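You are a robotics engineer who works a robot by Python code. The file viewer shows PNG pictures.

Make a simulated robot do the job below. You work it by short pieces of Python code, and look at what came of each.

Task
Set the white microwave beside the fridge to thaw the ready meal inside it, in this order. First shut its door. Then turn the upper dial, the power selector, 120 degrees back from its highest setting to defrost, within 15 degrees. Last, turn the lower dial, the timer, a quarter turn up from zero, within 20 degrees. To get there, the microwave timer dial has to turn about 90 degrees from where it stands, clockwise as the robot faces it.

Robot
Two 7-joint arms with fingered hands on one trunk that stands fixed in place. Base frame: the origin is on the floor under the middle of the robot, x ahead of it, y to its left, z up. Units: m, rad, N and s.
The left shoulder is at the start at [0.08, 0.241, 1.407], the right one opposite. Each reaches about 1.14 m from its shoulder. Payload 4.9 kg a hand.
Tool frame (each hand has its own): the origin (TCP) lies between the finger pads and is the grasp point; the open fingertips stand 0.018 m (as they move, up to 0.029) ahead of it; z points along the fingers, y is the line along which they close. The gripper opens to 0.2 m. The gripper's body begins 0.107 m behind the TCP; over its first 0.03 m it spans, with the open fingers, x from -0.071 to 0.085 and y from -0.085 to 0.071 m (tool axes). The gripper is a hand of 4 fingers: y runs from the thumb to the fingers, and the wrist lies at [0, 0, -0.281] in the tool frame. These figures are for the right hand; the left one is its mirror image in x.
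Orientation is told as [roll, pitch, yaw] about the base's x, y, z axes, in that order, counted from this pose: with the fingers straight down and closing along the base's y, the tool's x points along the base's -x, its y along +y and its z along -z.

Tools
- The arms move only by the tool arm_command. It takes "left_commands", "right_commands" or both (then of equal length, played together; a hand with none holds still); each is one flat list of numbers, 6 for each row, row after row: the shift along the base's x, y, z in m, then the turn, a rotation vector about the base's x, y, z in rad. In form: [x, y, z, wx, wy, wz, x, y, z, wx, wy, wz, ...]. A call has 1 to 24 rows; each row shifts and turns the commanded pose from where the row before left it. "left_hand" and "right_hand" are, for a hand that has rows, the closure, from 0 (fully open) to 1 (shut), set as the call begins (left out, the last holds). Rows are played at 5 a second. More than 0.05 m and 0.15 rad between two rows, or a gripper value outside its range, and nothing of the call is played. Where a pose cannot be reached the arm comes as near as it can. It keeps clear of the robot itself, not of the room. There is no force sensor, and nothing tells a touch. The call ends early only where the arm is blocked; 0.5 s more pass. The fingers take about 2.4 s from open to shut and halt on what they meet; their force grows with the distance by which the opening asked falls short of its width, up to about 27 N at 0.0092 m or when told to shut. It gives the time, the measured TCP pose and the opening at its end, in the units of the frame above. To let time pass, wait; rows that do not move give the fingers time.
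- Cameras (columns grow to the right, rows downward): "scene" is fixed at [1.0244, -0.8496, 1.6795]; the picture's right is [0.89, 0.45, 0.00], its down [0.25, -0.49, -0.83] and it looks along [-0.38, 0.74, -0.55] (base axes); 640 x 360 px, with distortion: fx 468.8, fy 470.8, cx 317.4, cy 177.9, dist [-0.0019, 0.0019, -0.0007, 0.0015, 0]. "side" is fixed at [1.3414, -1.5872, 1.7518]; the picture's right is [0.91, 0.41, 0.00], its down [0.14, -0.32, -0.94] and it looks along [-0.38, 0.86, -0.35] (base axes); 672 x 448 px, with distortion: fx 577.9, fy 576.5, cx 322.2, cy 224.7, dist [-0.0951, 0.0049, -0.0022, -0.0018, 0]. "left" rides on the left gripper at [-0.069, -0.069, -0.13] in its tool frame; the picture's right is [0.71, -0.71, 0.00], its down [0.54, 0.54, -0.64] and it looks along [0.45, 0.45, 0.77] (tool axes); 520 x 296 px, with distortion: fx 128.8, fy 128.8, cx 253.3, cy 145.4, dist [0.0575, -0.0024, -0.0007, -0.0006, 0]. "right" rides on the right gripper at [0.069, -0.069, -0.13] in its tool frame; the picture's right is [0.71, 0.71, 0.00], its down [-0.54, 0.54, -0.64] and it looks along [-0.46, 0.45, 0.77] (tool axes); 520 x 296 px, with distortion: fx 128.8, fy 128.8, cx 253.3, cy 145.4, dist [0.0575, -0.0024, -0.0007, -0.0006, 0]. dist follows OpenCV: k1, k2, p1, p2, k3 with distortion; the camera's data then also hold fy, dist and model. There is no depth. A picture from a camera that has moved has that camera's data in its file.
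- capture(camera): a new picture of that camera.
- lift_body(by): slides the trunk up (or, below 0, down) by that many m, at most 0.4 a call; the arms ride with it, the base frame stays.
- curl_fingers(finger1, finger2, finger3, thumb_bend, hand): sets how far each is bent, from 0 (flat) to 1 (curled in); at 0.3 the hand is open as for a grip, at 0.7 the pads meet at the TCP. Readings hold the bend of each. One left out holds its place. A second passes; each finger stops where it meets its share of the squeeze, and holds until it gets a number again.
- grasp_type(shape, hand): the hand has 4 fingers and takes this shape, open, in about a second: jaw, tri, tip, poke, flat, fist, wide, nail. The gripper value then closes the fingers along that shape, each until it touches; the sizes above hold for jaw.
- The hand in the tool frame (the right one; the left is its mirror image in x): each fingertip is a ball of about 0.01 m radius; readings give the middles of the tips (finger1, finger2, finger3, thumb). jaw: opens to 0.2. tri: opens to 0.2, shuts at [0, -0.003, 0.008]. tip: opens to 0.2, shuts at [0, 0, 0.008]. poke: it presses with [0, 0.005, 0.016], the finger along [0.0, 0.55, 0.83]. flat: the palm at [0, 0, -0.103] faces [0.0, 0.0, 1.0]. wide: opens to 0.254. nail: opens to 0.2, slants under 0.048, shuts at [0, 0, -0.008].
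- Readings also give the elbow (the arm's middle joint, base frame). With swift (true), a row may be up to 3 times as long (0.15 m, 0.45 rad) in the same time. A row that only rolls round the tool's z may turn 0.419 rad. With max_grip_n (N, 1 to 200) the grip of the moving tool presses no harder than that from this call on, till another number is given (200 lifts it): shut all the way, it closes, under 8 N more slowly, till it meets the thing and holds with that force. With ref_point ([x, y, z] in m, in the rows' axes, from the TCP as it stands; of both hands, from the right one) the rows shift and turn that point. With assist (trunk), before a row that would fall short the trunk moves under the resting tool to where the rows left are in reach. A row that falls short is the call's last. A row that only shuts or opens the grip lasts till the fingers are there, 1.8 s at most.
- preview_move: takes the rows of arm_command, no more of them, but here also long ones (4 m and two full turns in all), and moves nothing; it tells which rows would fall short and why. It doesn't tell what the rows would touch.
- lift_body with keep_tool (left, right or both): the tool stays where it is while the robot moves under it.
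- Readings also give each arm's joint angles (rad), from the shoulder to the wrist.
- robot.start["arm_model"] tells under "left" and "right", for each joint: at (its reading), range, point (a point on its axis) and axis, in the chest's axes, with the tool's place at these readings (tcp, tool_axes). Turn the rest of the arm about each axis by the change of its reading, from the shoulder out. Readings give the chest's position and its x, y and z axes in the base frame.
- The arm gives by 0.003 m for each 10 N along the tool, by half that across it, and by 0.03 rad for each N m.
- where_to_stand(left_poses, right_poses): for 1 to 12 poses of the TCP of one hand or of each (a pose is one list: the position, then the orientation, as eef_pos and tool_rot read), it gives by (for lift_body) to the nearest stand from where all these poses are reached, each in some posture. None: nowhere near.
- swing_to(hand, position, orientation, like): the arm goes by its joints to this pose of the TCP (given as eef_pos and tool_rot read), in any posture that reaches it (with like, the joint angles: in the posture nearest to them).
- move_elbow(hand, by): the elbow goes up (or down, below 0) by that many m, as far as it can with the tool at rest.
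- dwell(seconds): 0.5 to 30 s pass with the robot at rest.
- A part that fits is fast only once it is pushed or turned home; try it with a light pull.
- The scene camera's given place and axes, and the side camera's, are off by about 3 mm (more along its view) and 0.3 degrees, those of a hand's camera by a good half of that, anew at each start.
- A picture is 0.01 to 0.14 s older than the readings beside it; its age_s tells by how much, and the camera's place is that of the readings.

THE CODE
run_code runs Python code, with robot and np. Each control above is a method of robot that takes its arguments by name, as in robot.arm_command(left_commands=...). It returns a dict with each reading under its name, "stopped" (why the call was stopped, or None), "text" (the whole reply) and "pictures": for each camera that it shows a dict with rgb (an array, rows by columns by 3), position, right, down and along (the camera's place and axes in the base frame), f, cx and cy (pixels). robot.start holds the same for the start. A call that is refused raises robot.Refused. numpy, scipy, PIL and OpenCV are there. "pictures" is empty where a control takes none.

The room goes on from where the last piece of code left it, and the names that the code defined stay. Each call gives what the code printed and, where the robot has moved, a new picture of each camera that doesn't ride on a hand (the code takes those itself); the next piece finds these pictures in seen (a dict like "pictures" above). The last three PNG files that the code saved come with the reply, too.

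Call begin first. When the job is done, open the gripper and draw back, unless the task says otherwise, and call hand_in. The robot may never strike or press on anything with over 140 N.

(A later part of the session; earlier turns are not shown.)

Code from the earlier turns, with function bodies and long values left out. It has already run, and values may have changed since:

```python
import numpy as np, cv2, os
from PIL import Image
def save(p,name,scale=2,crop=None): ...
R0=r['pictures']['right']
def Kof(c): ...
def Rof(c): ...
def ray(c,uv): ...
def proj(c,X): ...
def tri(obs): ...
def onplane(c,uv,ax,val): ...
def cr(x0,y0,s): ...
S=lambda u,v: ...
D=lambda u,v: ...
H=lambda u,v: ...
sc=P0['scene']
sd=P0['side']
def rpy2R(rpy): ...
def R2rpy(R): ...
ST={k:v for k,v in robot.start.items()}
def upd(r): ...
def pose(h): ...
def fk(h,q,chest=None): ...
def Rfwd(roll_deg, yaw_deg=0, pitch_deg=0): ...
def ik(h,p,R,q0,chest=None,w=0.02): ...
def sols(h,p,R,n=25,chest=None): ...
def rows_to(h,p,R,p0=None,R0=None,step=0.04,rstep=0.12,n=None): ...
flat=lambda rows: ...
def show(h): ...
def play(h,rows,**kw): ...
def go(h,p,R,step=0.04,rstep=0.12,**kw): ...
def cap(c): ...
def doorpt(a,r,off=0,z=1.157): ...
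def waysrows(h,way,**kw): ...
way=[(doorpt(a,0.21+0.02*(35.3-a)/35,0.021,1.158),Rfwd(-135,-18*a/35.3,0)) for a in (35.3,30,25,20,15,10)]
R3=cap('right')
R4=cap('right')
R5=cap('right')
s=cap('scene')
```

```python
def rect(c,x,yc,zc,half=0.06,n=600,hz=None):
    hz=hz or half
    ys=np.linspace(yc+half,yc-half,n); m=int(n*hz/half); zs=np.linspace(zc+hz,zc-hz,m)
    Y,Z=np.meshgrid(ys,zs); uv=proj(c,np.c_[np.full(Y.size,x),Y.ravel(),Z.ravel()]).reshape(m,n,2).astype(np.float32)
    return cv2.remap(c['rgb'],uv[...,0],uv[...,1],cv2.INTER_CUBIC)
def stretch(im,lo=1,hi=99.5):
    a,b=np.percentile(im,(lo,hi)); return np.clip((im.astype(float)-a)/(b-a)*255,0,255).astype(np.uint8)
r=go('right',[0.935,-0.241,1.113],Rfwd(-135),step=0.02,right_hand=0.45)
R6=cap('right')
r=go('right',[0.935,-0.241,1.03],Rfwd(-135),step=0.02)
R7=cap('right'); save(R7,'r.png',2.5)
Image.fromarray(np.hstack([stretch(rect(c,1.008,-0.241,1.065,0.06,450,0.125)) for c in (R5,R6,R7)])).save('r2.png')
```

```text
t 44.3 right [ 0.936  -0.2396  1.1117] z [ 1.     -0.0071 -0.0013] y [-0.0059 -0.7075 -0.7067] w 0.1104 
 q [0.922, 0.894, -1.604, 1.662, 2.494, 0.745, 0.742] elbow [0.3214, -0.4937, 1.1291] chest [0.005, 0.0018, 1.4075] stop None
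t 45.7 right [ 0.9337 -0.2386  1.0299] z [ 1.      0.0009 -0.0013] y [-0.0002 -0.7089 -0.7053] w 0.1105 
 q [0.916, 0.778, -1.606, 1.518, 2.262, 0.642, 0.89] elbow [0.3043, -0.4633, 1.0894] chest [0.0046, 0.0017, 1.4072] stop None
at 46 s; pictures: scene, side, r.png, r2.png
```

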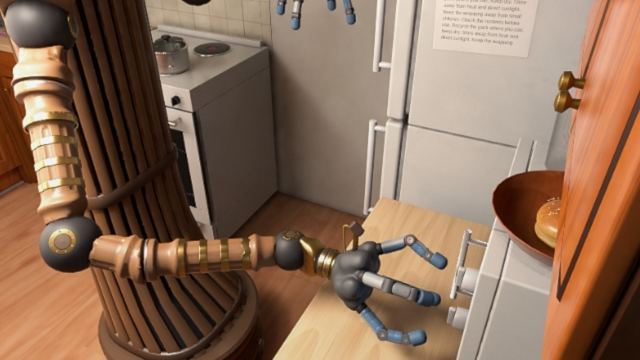

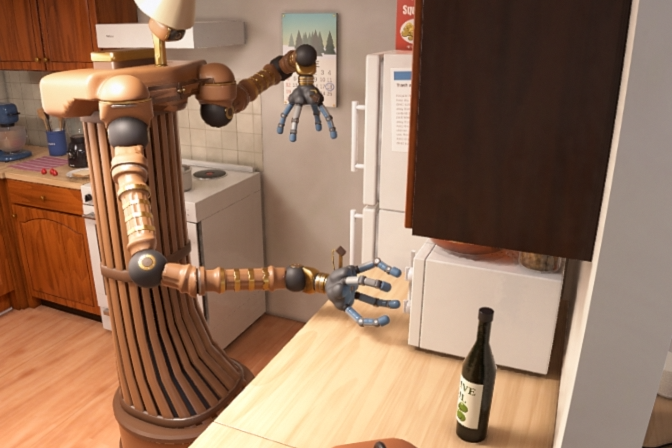

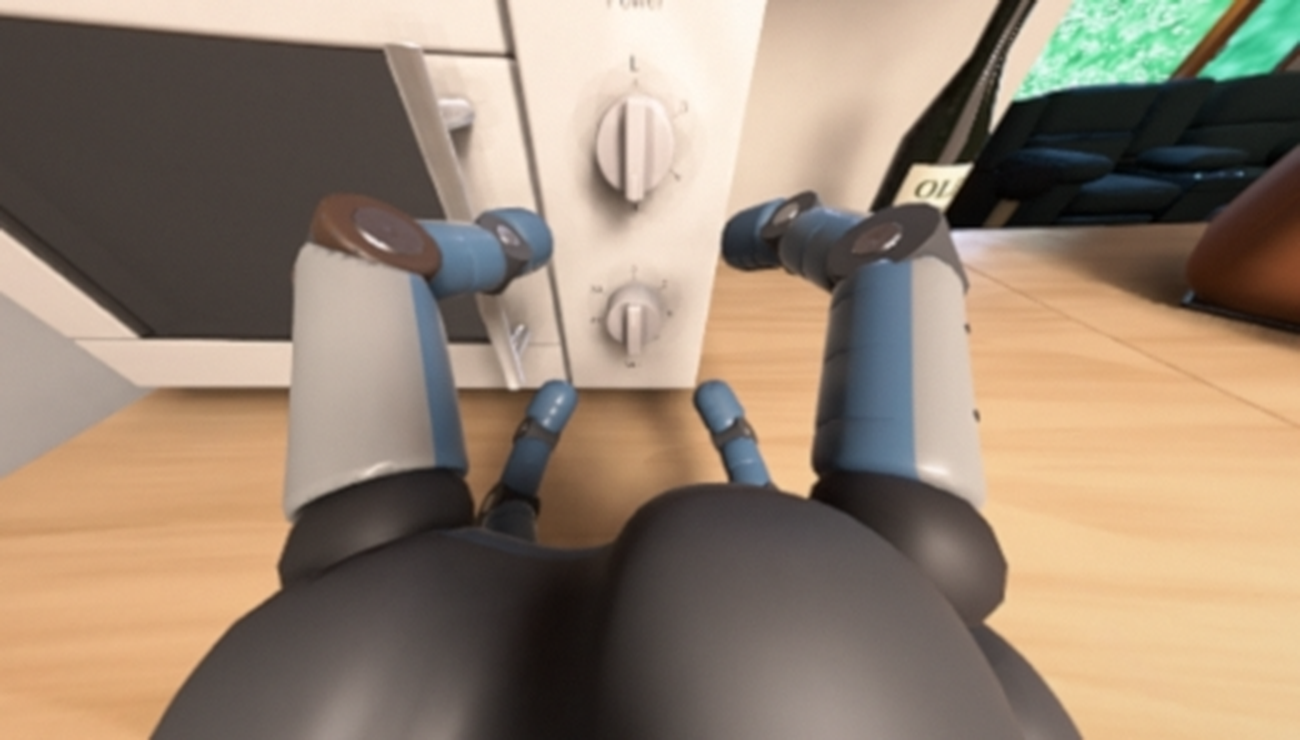

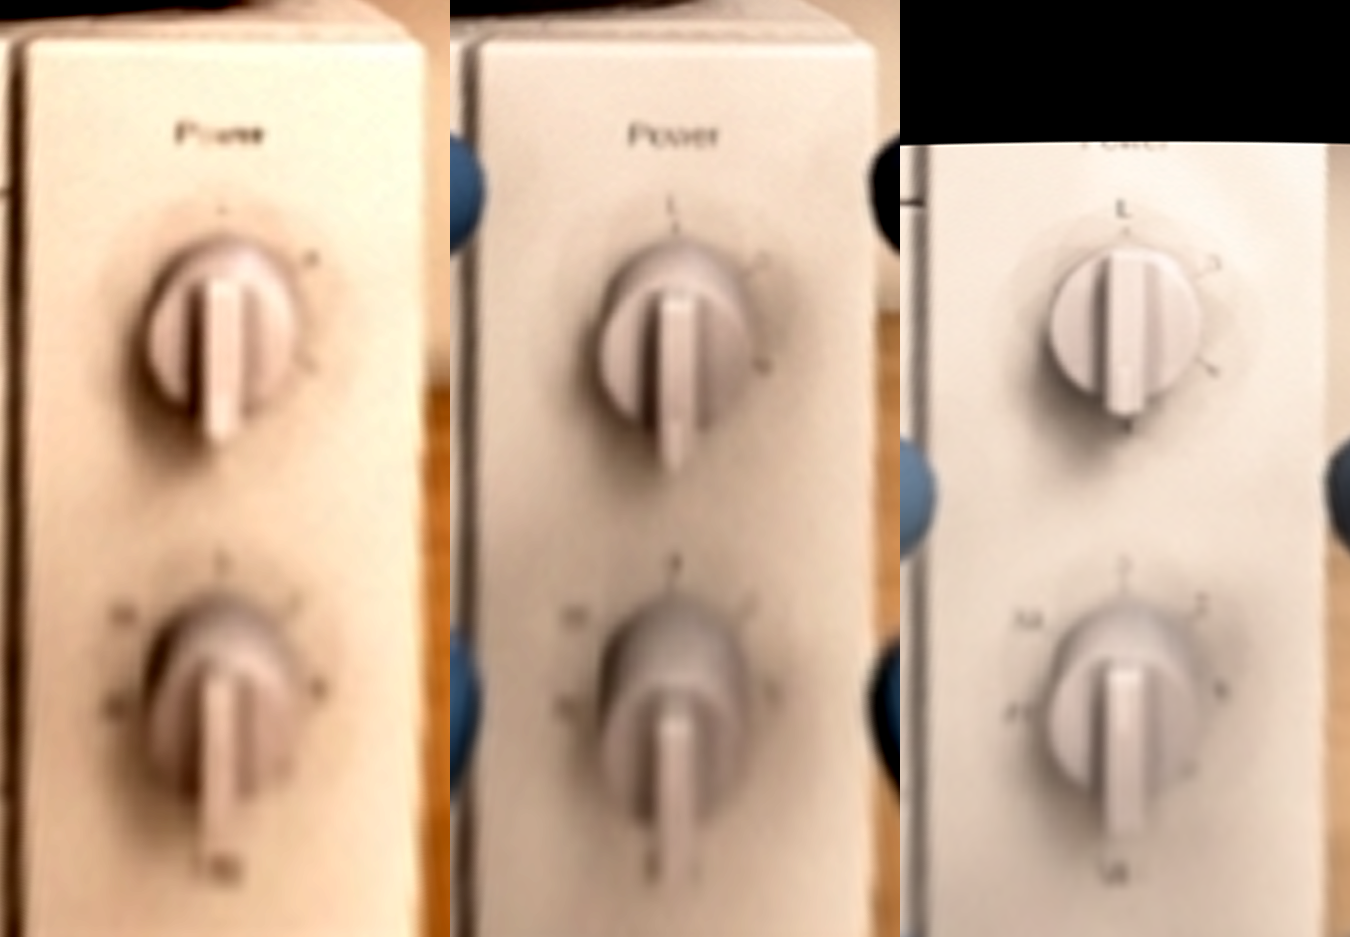

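```python
S2=lambda u,v:(s,cr(400,120,5)(u,v))
c25=cr(0,0,2.5)
print('handle top',tri([S2(342,555),(R7,c25(402,46))]))
print('handle bot',tri([S2(263,888),(R7,c25(515,388))]))
def fromrect(c,u,v,x=1.008,yc=-0.241,zc=1.065,half=0.06,n=450,hz=0.125):
    k=2*half/(n-1); return (c,proj(c,[x,yc+half-u*k,zc+hz-v*k]))
print('up rib top',tri([fromrect(R5,221,282),fromrect(R6,227,298),fromrect(R7,227,250)]))
print('up rib top +scene',tri([fromrect(R5,221,282),fromrect(R6,227,298),fromrect(R7,227,250),S2(298,738)]))
print('up rib bot',tri([fromrect(R5,220,443),fromrect(R6,225,470),fromrect(R7,226,415),S2(280,822)]))
print('lo rib top',tri([fromrect(R5,216,676),fromrect(R6,223,715),fromrect(R7,225,670),S2(250,937)]))
print('mark1',tri([fromrect(R5,222,208),fromrect(R6,222,208),fromrect(R7,224,209)]))
print('mark2',tri([fromrect(R5,311,260),fromrect(R6,312,262),fromrect(R7,314,263)]))
print('mark3',tri([fromrect(R5,311,365),fromrect(R6,313,366),fromrect(R7,313,370)]))
print('mark0',tri([fromrect(R5,222,563),fromrect(R6,224,565),fromrect(R7,224,566)]))
```

```text
handle top (array([ 0.9716, -0.1558,  1.1376]), [[0.1, 1.5], [-3.5, -3.6]])
handle bot (array([ 0.9695, -0.156 ,  0.9683]), [[-0.4, 0.6], [-0.6, -0.5]])
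up rib top (array([ 0.9805, -0.2411,  1.1239]), [[0.4, 0.2], [-0.2, -0.2], [-0.6, -0.2]])
up rib top +scene (array([ 0.9767, -0.2406,  1.1255]), [[0.2, 0.1], [-0.4, -0.0], [-1.0, -2.2], [-0.3, 1.2]])
up rib bot (array([ 0.9768, -0.2404,  1.0873]), [[0.2, 0.1], [-0.2, -0.3], [-0.8, -0.7], [-0.4, 0.7]])
lo rib top (array([ 0.9763, -0.2402,  1.031 ]), [[0.5, 0.5], [-0.1, 0.3], [-0.7, -1.1], [0.2, 0.1]])
mark1 (array([ 1.0087, -0.2405,  1.1342]), [[0.1, 0.0], [0.1, -0.0], [-0.3, -0.0]])
mark2 (array([ 1.009 , -0.2646,  1.1198]), [[0.2, 0.2], [0.1, -0.2], [-0.4, -0.1]])
mark3 (array([ 1.0109, -0.2648,  1.0908]), [[0.2, 0.2], [-0.1, -0.1], [-0.1, -0.1]])
mark0 (array([ 1.0087, -0.2407,  1.0386]), [[0.1, 0.2], [-0.1, -0.1], [-0.1, -0.1]])
at 46 s; pictures: none, as the robot has not moved
```

```python
UP=np.array([0.986,-0.2405,1.106]); LO=np.array([0.986,-0.2405,1.011])
def rollof(h='right'):
    R=pose(h)[1]; return np.degrees(np.arctan2(R[2,1],R[1,1]))
r=go('right',UP-[0.055,0,0],Rfwd(-75),step=0.02,right_hand=0.67)
r=go('right',UP-[0.03,0,0],Rfwd(-75),step=0.01)
print(rollof(),ST['right_fingertips'])
print(robot.preview_move(right_commands=flat([np.r_[0.03,0,0,0,0,0]]+[np.r_[0,0,0,-np.radians(10),0,0]]*13))['text'])
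R8=cap('right'); save(R8,'r.png',2.5)
s=cap('scene'); save(s,'s.png',5,(360,180,560,360))
```

```text
t 47.9 right [ 0.9305 -0.2425  1.1059] z [ 1.     -0.0011  0.005 ] y [ 0.0052  0.259  -0.9659] w 0.0654 
 q [0.892, 0.602, -1.295, 1.663, 2.55, 0.546, 1.388] elbow [0.2755, -0.4203, 1.0427] chest [0.0047, 0.0018, 1.4081] stop None
t 48.9 right [ 0.9563 -0.2404  1.1075] z [ 1.     -0.0031  0.0012] y [ 0.0019  0.2619 -0.9651] w 0.0654 
 q [0.819, 0.649, -1.255, 1.587, 2.536, 0.543, 1.445] elbow [0.2996, -0.4186, 1.0582] chest [0.0051, 0.0017, 1.4081] stop None
-74.81686116940247 [[0.0422, 0.001, 0.0084], [0.0003, 0.042, 0.008], [-0.0425, 0.0002, 0.0078], [0.0002, -0.0428, 0.0083]]
every row is in reach
right fingertips at the last pose, as now bent (base frame): [[0.994, -0.222, 1.145], [0.994, -0.278, 1.125], [0.994, -0.258, 1.069], [0.994, -0.201, 1.089]]
at 49 s; pictures: scene, side, r.png, s.png
```

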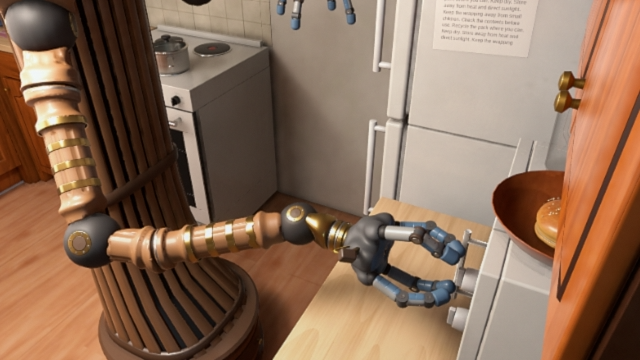

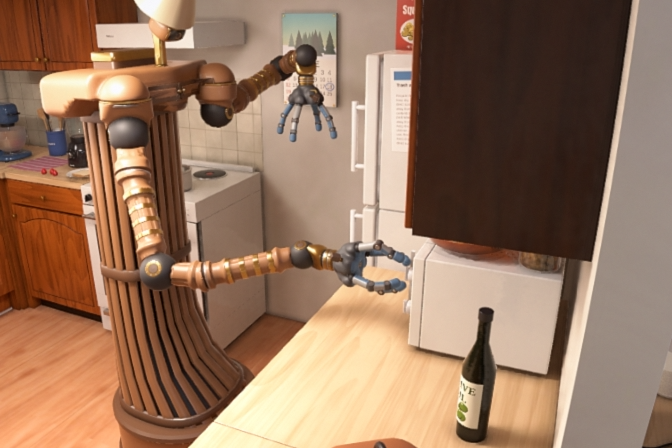

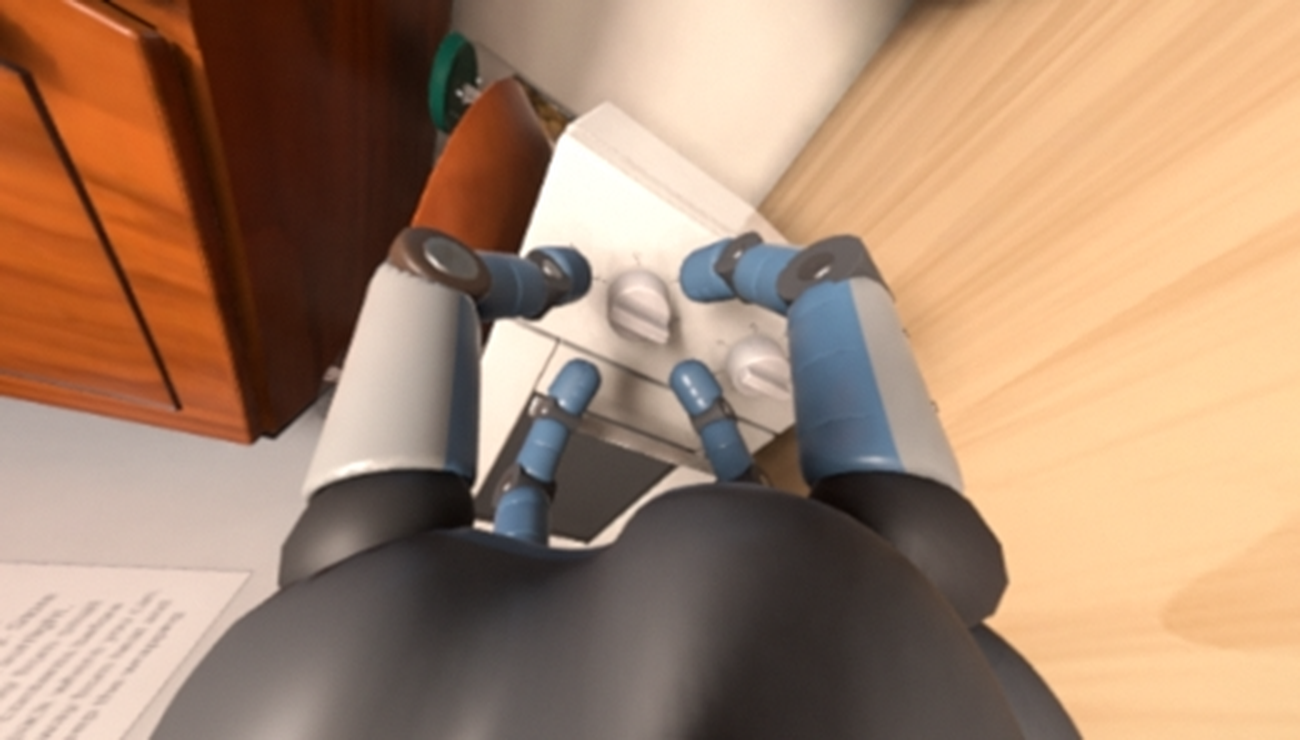

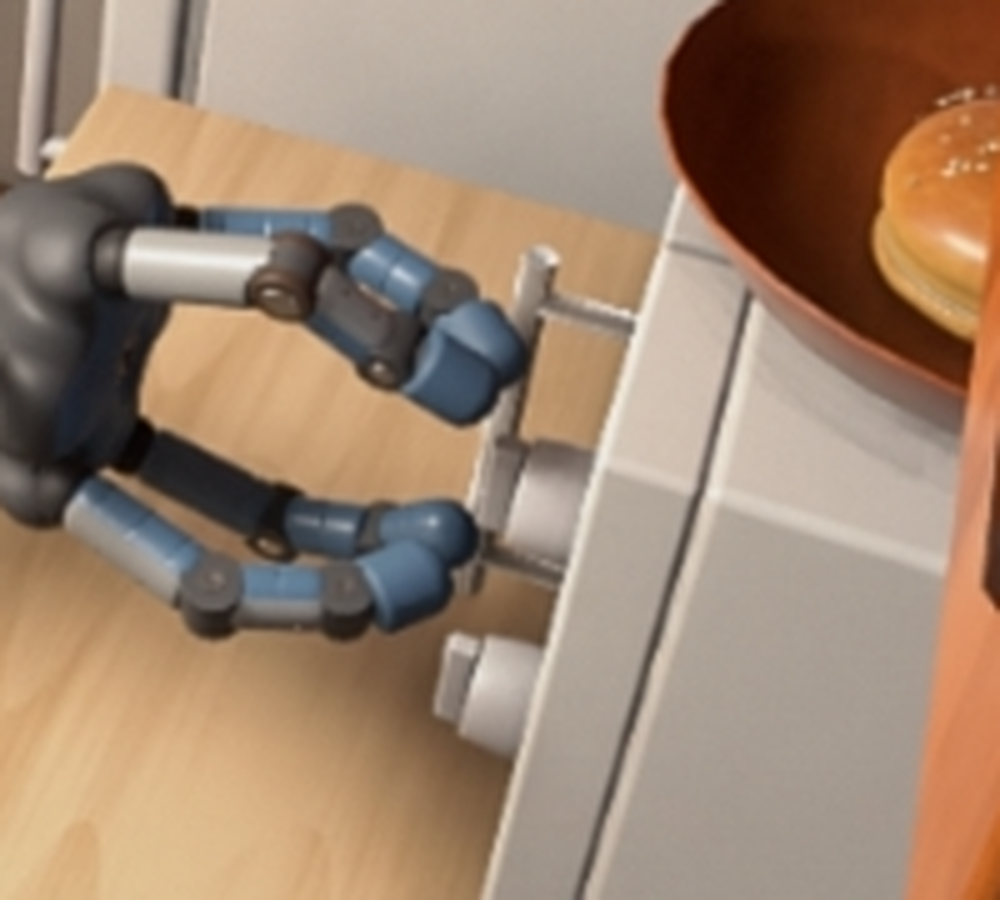

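```python
r=play('right',[np.r_[0.0295,0,-0.0006,0,0,0]/5]*5); show('right')
r=play('right',[np.zeros(6)]*8,right_hand=1.0,max_grip_n=14); show('right'); print(rollof(),ST['right_fingertips'])
R9=cap('right'); save(R9,'r.png',6,(180,70,340,190))
s=cap('scene'); save(s,'s.png',5,(360,180,560,360))
```

```text
t 50.3 right [ 0.9856 -0.2406  1.1067] z [ 1.     -0.0031  0.0012] y [ 0.0019  0.2609 -0.9654] w 0.0654 
 q [0.738, 0.686, -1.19, 1.489, 2.513, 0.51, 1.489] elbow [0.3268, -0.4108, 1.071] chest [0.0062, 0.0019, 1.4075] stop None
t 53.5 right [ 0.9858 -0.2408  1.1059] z [ 1.     -0.0006 -0.0008] y [-0.0006  0.2609 -0.9654] w 0.0319 
 q [0.738, 0.686, -1.194, 1.489, 2.517, 0.511, 1.487] elbow [0.3268, -0.4108, 1.071] chest [0.0064, 0.0021, 1.4075] stop None
-74.87388371026168 [[0.0249, 0.0, 0.0083], [0.0003, 0.0271, 0.008], [-0.0269, -0.0004, 0.0083], [0.0001, -0.0241, 0.0077]]
at 54 s; pictures: scene, side, r.png, s.png
```

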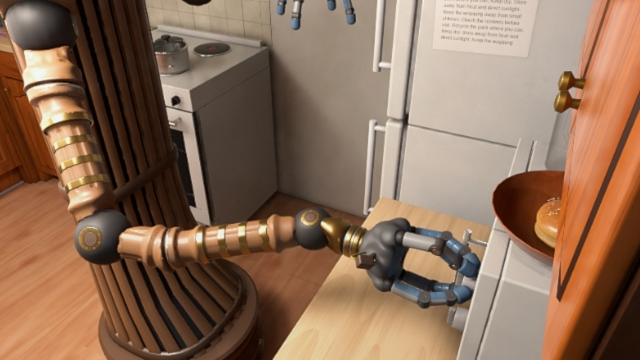

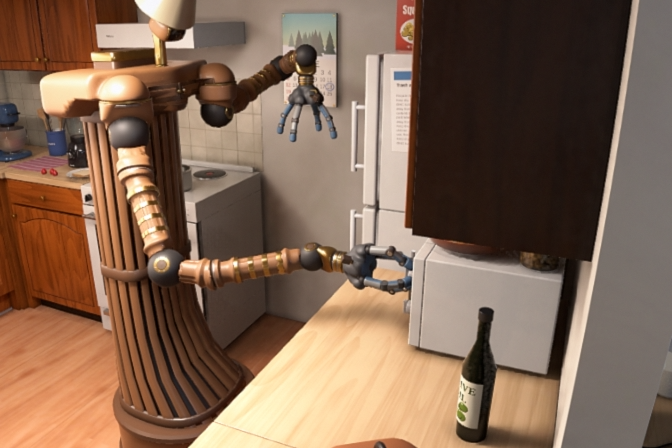

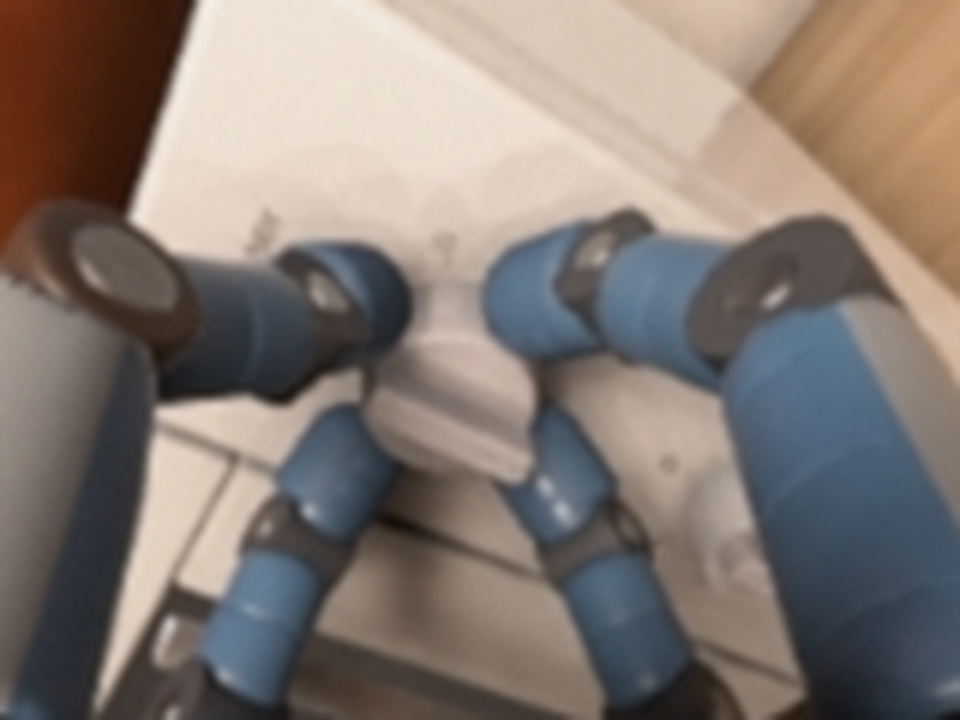

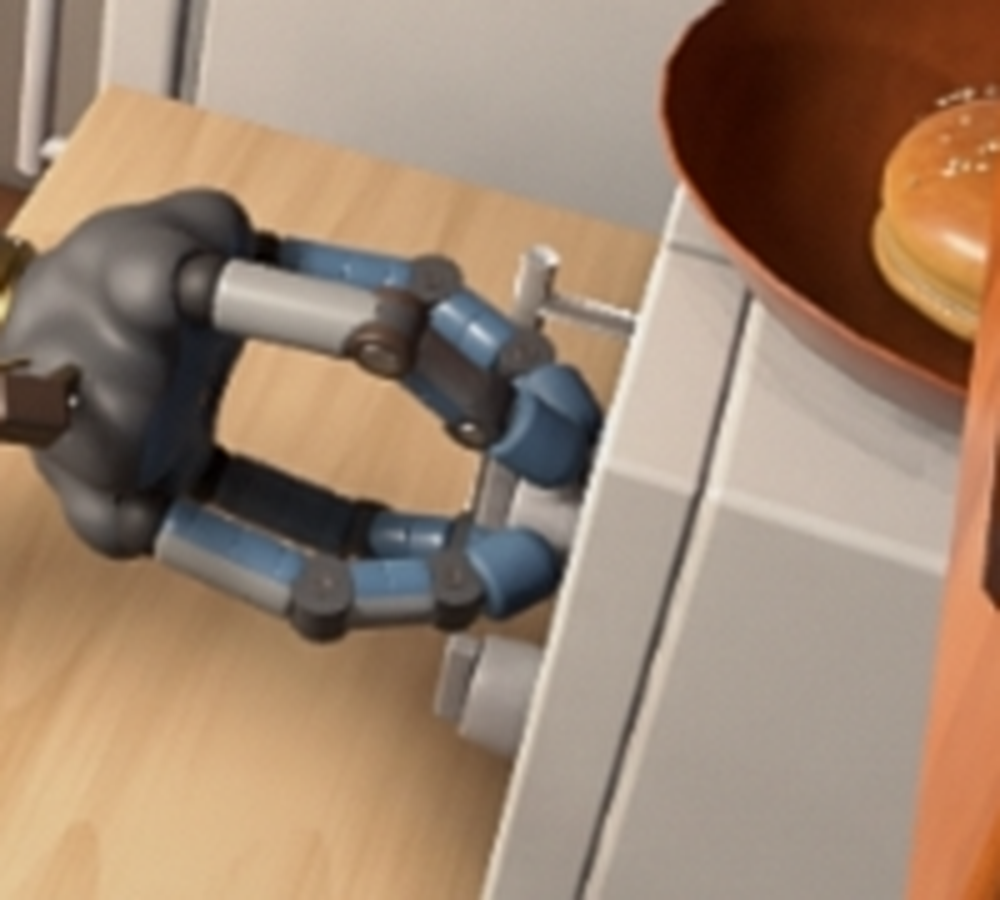

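```python
def turn(deg,per=5):
    n=int(np.ceil(abs(deg)/per)); r=play('right',[np.r_[0,0,0,np.radians(deg)/n,0,0]]*n); show('right'); print('roll',rollof(),ST['right_fingertips']); return r
def crop(c,box=(205,85,305,165),k=6):
    return np.array(Image.fromarray(c['rgb']).crop(box).resize(((box[2]-box[0])*k,(box[3]-box[1])*k),Image.LANCZOS))
r=turn(-30)
R10=cap('right'); Image.fromarray(np.hstack([crop(R9),crop(R10)])).save('r.png')
```

```text
t 55.0 right [ 0.986  -0.2399  1.1061] z [1.     0.0015 0.0012] y [ 0.0015 -0.259  -0.9659] w 0.0319 
 q [0.792, 0.813, -1.384, 1.489, 2.48, 0.593, 1.176] elbow [0.3424, -0.447, 1.1029] chest [0.0048, 0.0013, 1.407] stop None
roll -105.01140366975885 [[0.0241, 0.0007, 0.0078], [0.0003, 0.0271, 0.008], [-0.0269, -0.0004, 0.0083], [0.0001, -0.0241, 0.0077]]
at 55 s; pictures: scene, side, r.png
```

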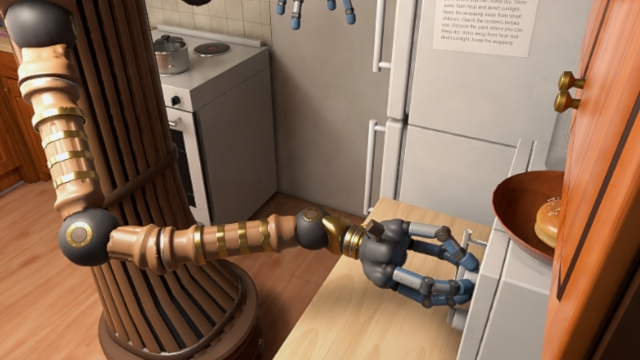

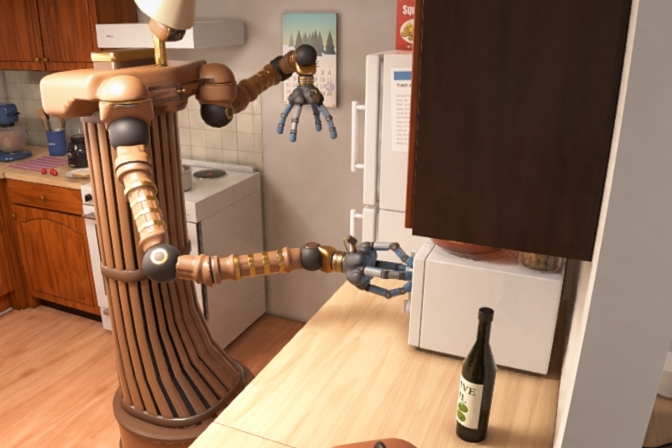

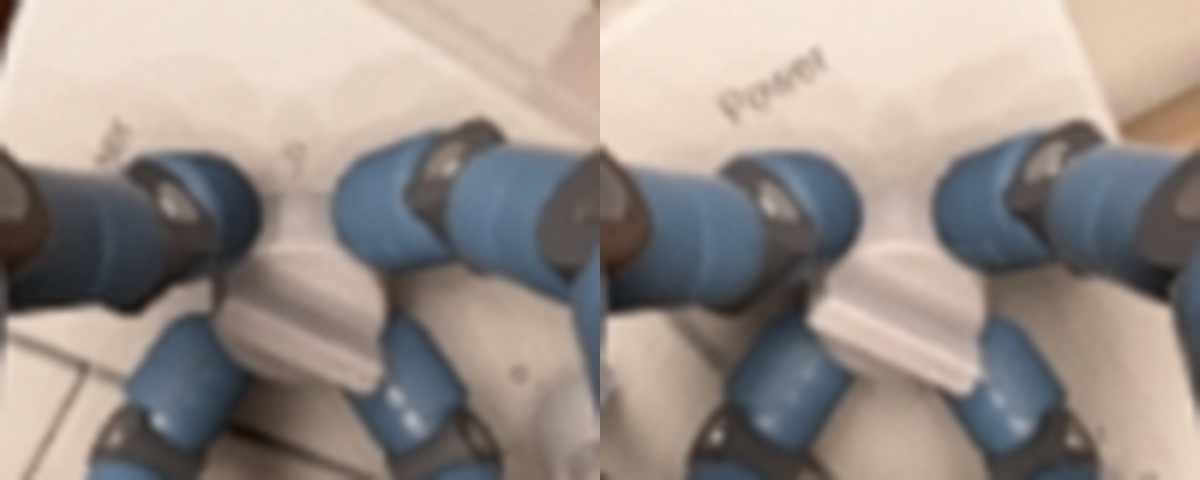

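```python
r=turn(-45); R11=cap('right')
r=turn(-45); R12=cap('right')
Image.fromarray(np.vstack([np.hstack([crop(R9),crop(R10)]),np.hstack([crop(R11),crop(R12)])])).save('r.png')
```

```text
t 57.2 right [ 0.9856 -0.2376  1.1066] z [1.     0.0091 0.0011] y [ 0.0085 -0.8674 -0.4976] w 0.0319 
 q [0.806, 1.045, -1.665, 1.491, 2.48, 0.744, 0.707] elbow [0.3789, -0.492, 1.1774] chest [0.0059, 0.0016, 1.4066] stop None
roll -150.15947426223855 [[0.0231, -0.0005, 0.0074], [0.0003, 0.0271, 0.008], [-0.0269, -0.0004, 0.0083], [0.0001, -0.0241, 0.0077]]
t 59.3 right [ 0.986  -0.237   1.1054] z [ 1.     -0.0023  0.0008] y [-0.0024 -0.9646  0.2636] w 0.0313 
 q [0.75, 1.265, -1.913, 1.491, 2.546, 0.901, 0.192] elbow [0.4154, -0.4964, 1.2615] chest [0.0059, 0.0038, 1.4089] stop None
roll 164.71373040202647 [[0.0246, -0.0005, 0.0076], [-0.0003, 0.0268, 0.0078], [-0.0269, -0.0004, 0.0083], [0.0005, -0.0246, 0.0078]]
at 59 s; pictures: scene, side, r.png
```

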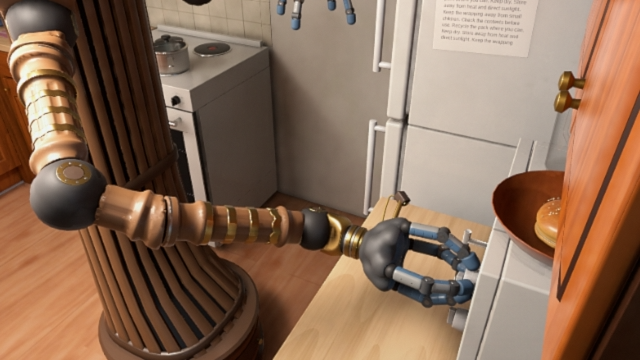

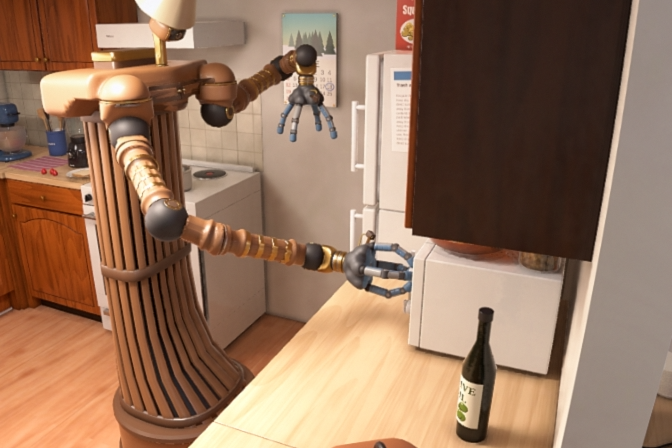

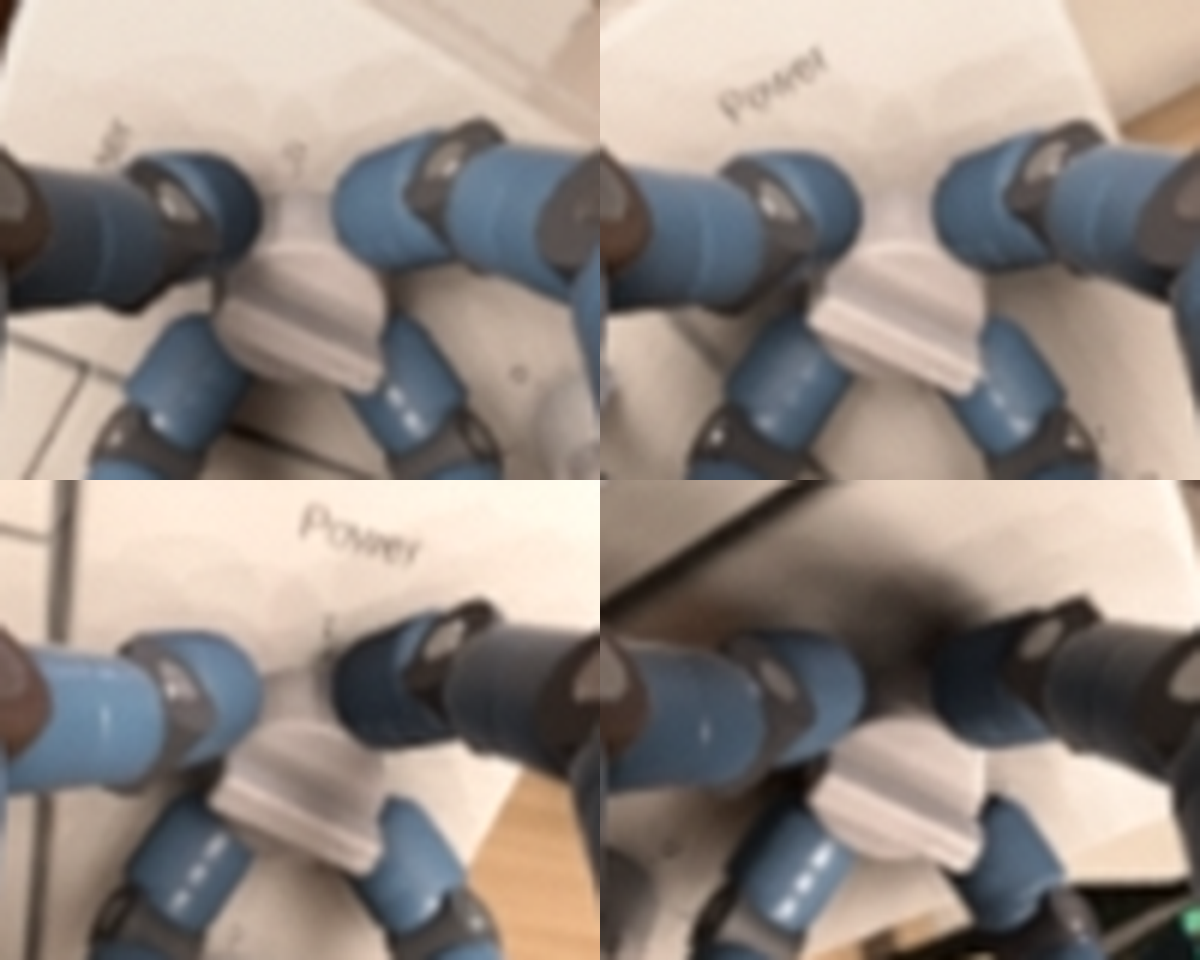

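```python
r=play('right',[np.zeros(6)]*5,right_hand=0.67); show('right')
r=play('right',[np.r_[-0.01,0,0,0,0,0]]*5); show('right')
r=go('right',[0.935,-0.2405,1.03],Rfwd(-135),step=0.02,right_hand=0.5)
R13=cap('right'); save(R13,'r.png',2.5)
im=np.hstack([stretch(rect(R13,1.008,-0.2405,1.106,0.04,600)),stretch(rect(R13,0.977,-0.2405,1.106,0.04,600))])
Image.fromarray(im).save('r2.png')
```

```text
t 61.4 right [ 0.9857 -0.2395  1.1068] z [ 1.      0.0005 -0.0005] y [ 0.0006 -0.9651  0.2617] w 0.0666 
 q [0.75, 1.267, -1.909, 1.491, 2.55, 0.901, 0.19] elbow [0.4131, -0.5012, 1.2582] chest [0.0058, 0.0007, 1.4079] stop None
t 62.9 right [ 0.9342 -0.2399  1.1071] z [ 1.     -0.0004 -0.0002] y [-0.0004 -0.9651  0.2617] w 0.0666 
 q [0.834, 1.267, -1.955, 1.655, 2.546, 0.986, 0.15] elbow [0.3945, -0.5285, 1.2614] chest [0.0047, 0.0012, 1.4073] stop None
t 65.0 right [ 0.9373 -0.2402  1.0287] z [ 1.     -0.0015 -0.0027] y [-0.0029 -0.7047 -0.7095] w 0.0988 
 q [0.897, 0.864, -1.691, 1.506, 2.281, 0.714, 0.993] elbow [0.3251, -0.4794, 1.1142] chest [0.005, 0.002, 1.4057] stop None
at 65 s; pictures: scene, side, r.png, r2.png
```

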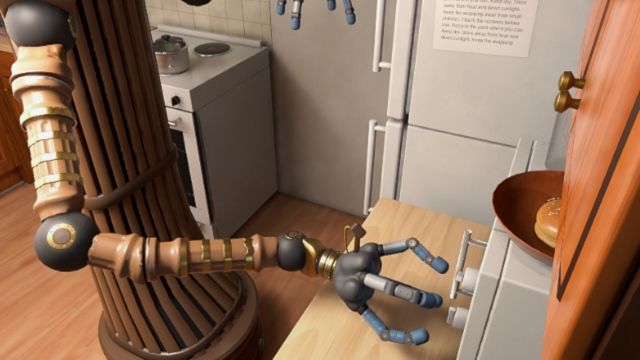

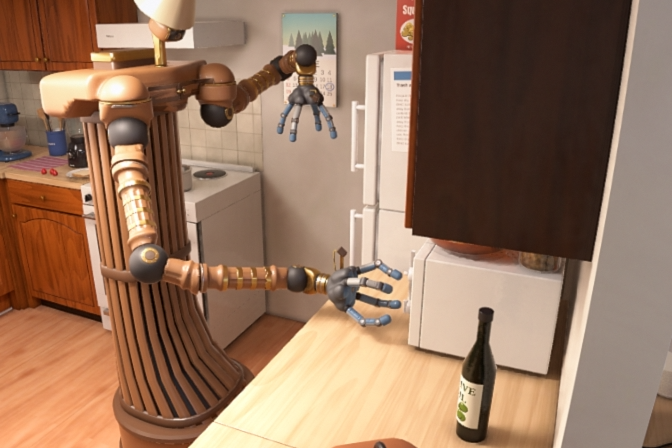

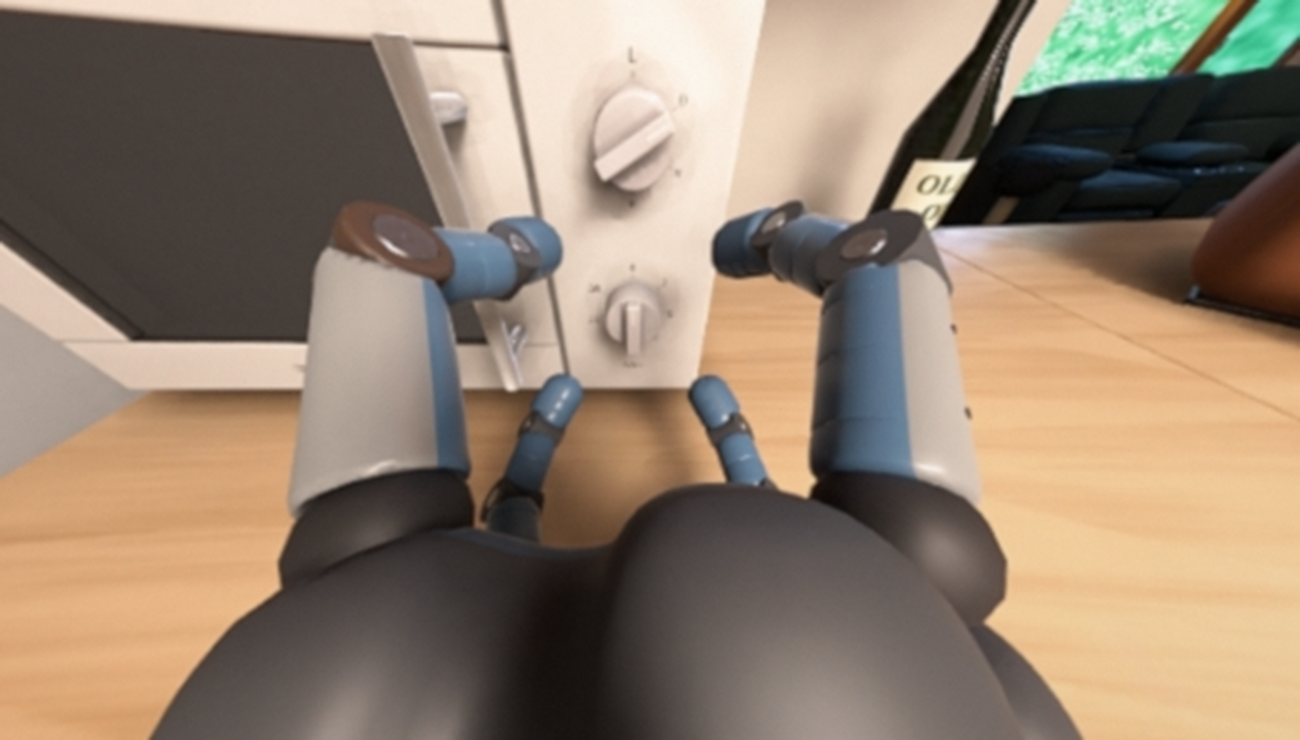

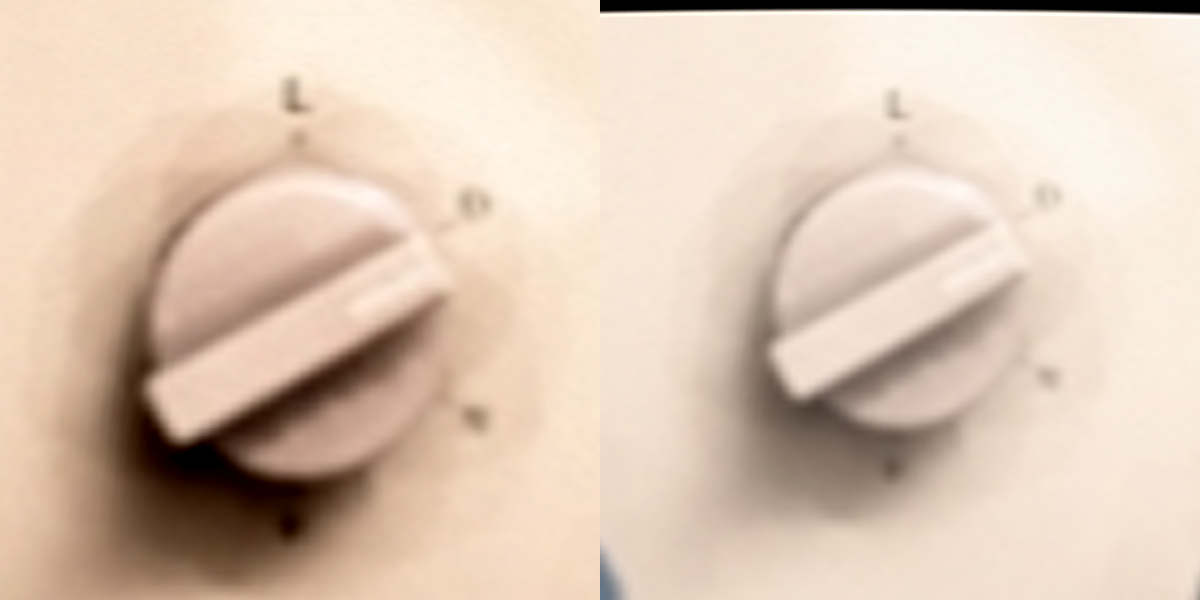

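```python
print('counter corner',tri([(sc,cr(360,180,5)(113,86)),(sd,np.array([360.5,265.5]))]), tri([(sc,cr(360,180,5)(113,86)),(R0,cr(195,140,8)(1035,245))]))
r=play('right',[np.zeros(6)]*3,right_hand=0.69)
r=go('right',[0.945,-0.2405,1.025],Rfwd(-180),step=0.02)
r=go('right',LO-[0.03,0,0],Rfwd(-180),step=0.005)
print(rollof(),ST['right_fingertips'])
print(robot.preview_move(right_commands=flat([np.r_[0.03,0,0,0,0,0]]+[np.r_[0,0,0,np.radians(10),0,0]]*10))['text'])
R14=cap('right'); save(R14,'r.png',2.5)
s=cap('side'); save(s,'s.png',6,(280,220,450,370))
```

```text
counter corner (array([0.6969, 0.1927, 0.8994]), [[-0.7, 0.1], [0.6, -0.1]]) (array([0.7052, 0.1726, 0.9141]), [[-0.1, 0.4], [0.1, 0.2]])
t 68.3 right [ 0.9451 -0.2396  1.0254] z [ 1.     -0.0006  0.0028] y [-0.0006 -1.     -0.0051] w 0.0618 
 q [0.824, 1.063, -1.887, 1.471, 2.337, 0.864, 0.443] elbow [0.371, -0.4981, 1.1753] chest [0.0059, 0.0012, 1.4074] stop None
t 69.4 right [ 0.9558 -0.2421  1.0116] z [ 1.      0.0034 -0.0033] y [ 0.0034 -1.     -0.0019] w 0.0618 
 q [0.794, 1.054, -1.883, 1.403, 2.313, 0.841, 0.485] elbow [0.3762, -0.4866, 1.1802] chest [0.0059, 0.0012, 1.4077] stop None
-179.88835464917088 [[0.0411, -0.0001, 0.0078], [-0.0002, 0.0407, 0.0078], [-0.0396, -0.0005, 0.0083], [0.0, -0.0393, 0.0085]]
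every row is in reach
right fingertips at the last pose, as now bent (base frame): [[0.994, -0.281, 1.005], [0.994, -0.234, 0.972], [0.994, -0.202, 1.019], [0.994, -0.248, 1.052]]
at 69 s; pictures: scene, side, r.png, s.png
```

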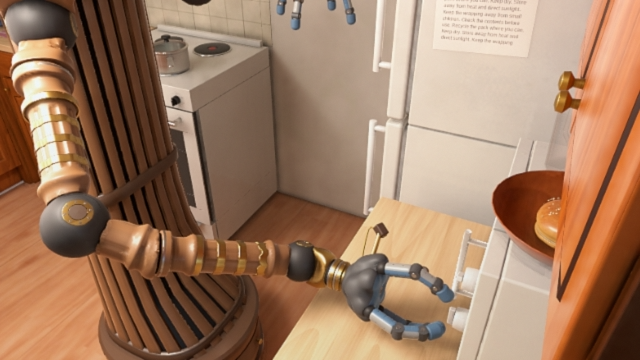

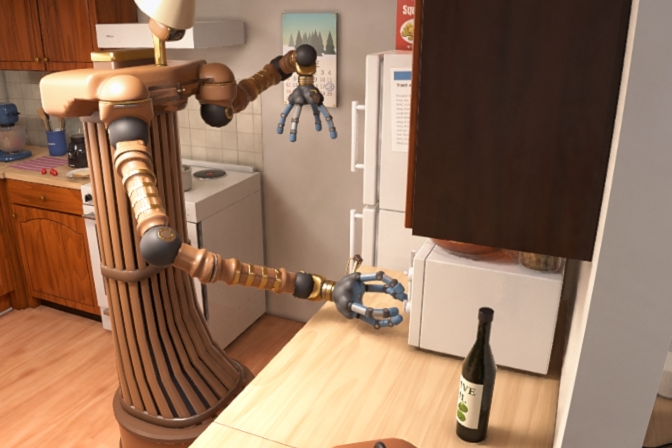

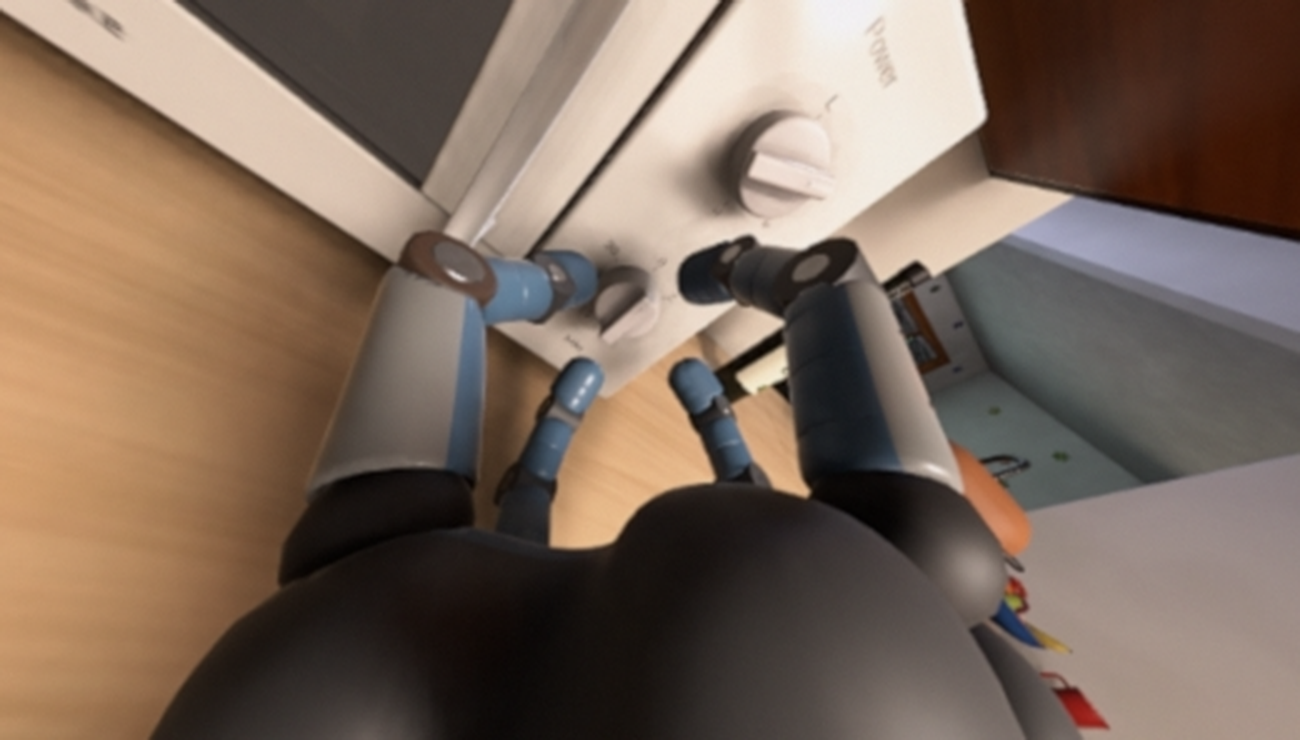

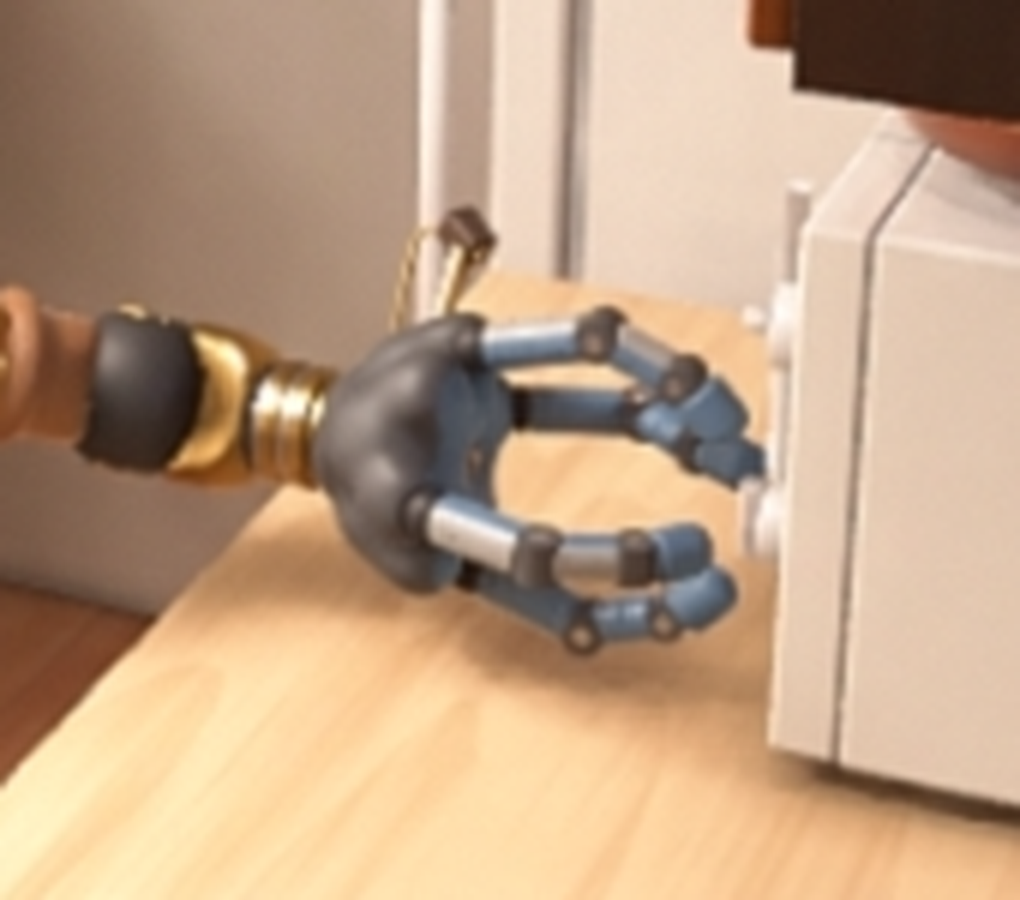

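```python
r=play('right',[np.r_[0.030,0.0012,-0.0003,0,0,0]/5]*5); show('right')
r=play('right',[np.zeros(6)]*8,right_hand=1.0,max_grip_n=14); show('right'); print(rollof(),ST['right_fingertips'])
R15=cap('right')
r=turn(30); R16=cap('right')
Image.fromarray(np.hstack([crop(R15),crop(R16)])).save('r.png')
```

```text
t 70.7 right [ 0.9859 -0.2404  1.0111] z [ 1.      0.0034 -0.0026] y [ 0.0034 -1.     -0.001 ] w 0.0618 
 q [0.726, 1.063, -1.848, 1.3, 2.309, 0.803, 0.527] elbow [0.3978, -0.4655, 1.1819] chest [0.0062, 0.0013, 1.4074] stop None
t 73.3 right [ 0.9866 -0.2412  1.0125] z [ 1.      0.0034 -0.0022] y [ 0.0034 -1.     -0.0017] w 0.0345 
 q [0.724, 1.065, -1.847, 1.299, 2.309, 0.799, 0.531] elbow [0.3913, -0.4682, 1.1825] chest [0.0061, 0.0012, 1.4074] stop None
-179.90418976846027 [[0.0208, -0.0002, 0.0084], [0.0001, 0.0225, 0.008], [-0.0313, 0.0003, 0.0075], [-0.0005, -0.0269, 0.0074]]
t 74.9 right [ 0.9877 -0.2424  1.0106] z [ 1.      0.0027 -0.0009] y [ 0.0018 -0.8639 -0.5036] w 0.0344 
 q [0.756, 0.948, -1.696, 1.299, 2.234, 0.702, 0.937] elbow [0.3702, -0.4562, 1.1392] chest [0.0063, -0.0005, 1.4065] stop None
roll -149.75949566793346 [[0.021, 0.0006, 0.0084], [0.0001, 0.0225, 0.008], [-0.0313, 0.0003, 0.0075], [-0.0005, -0.0269, 0.0074]]
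at 75 s; pictures: scene, side, r.png
```

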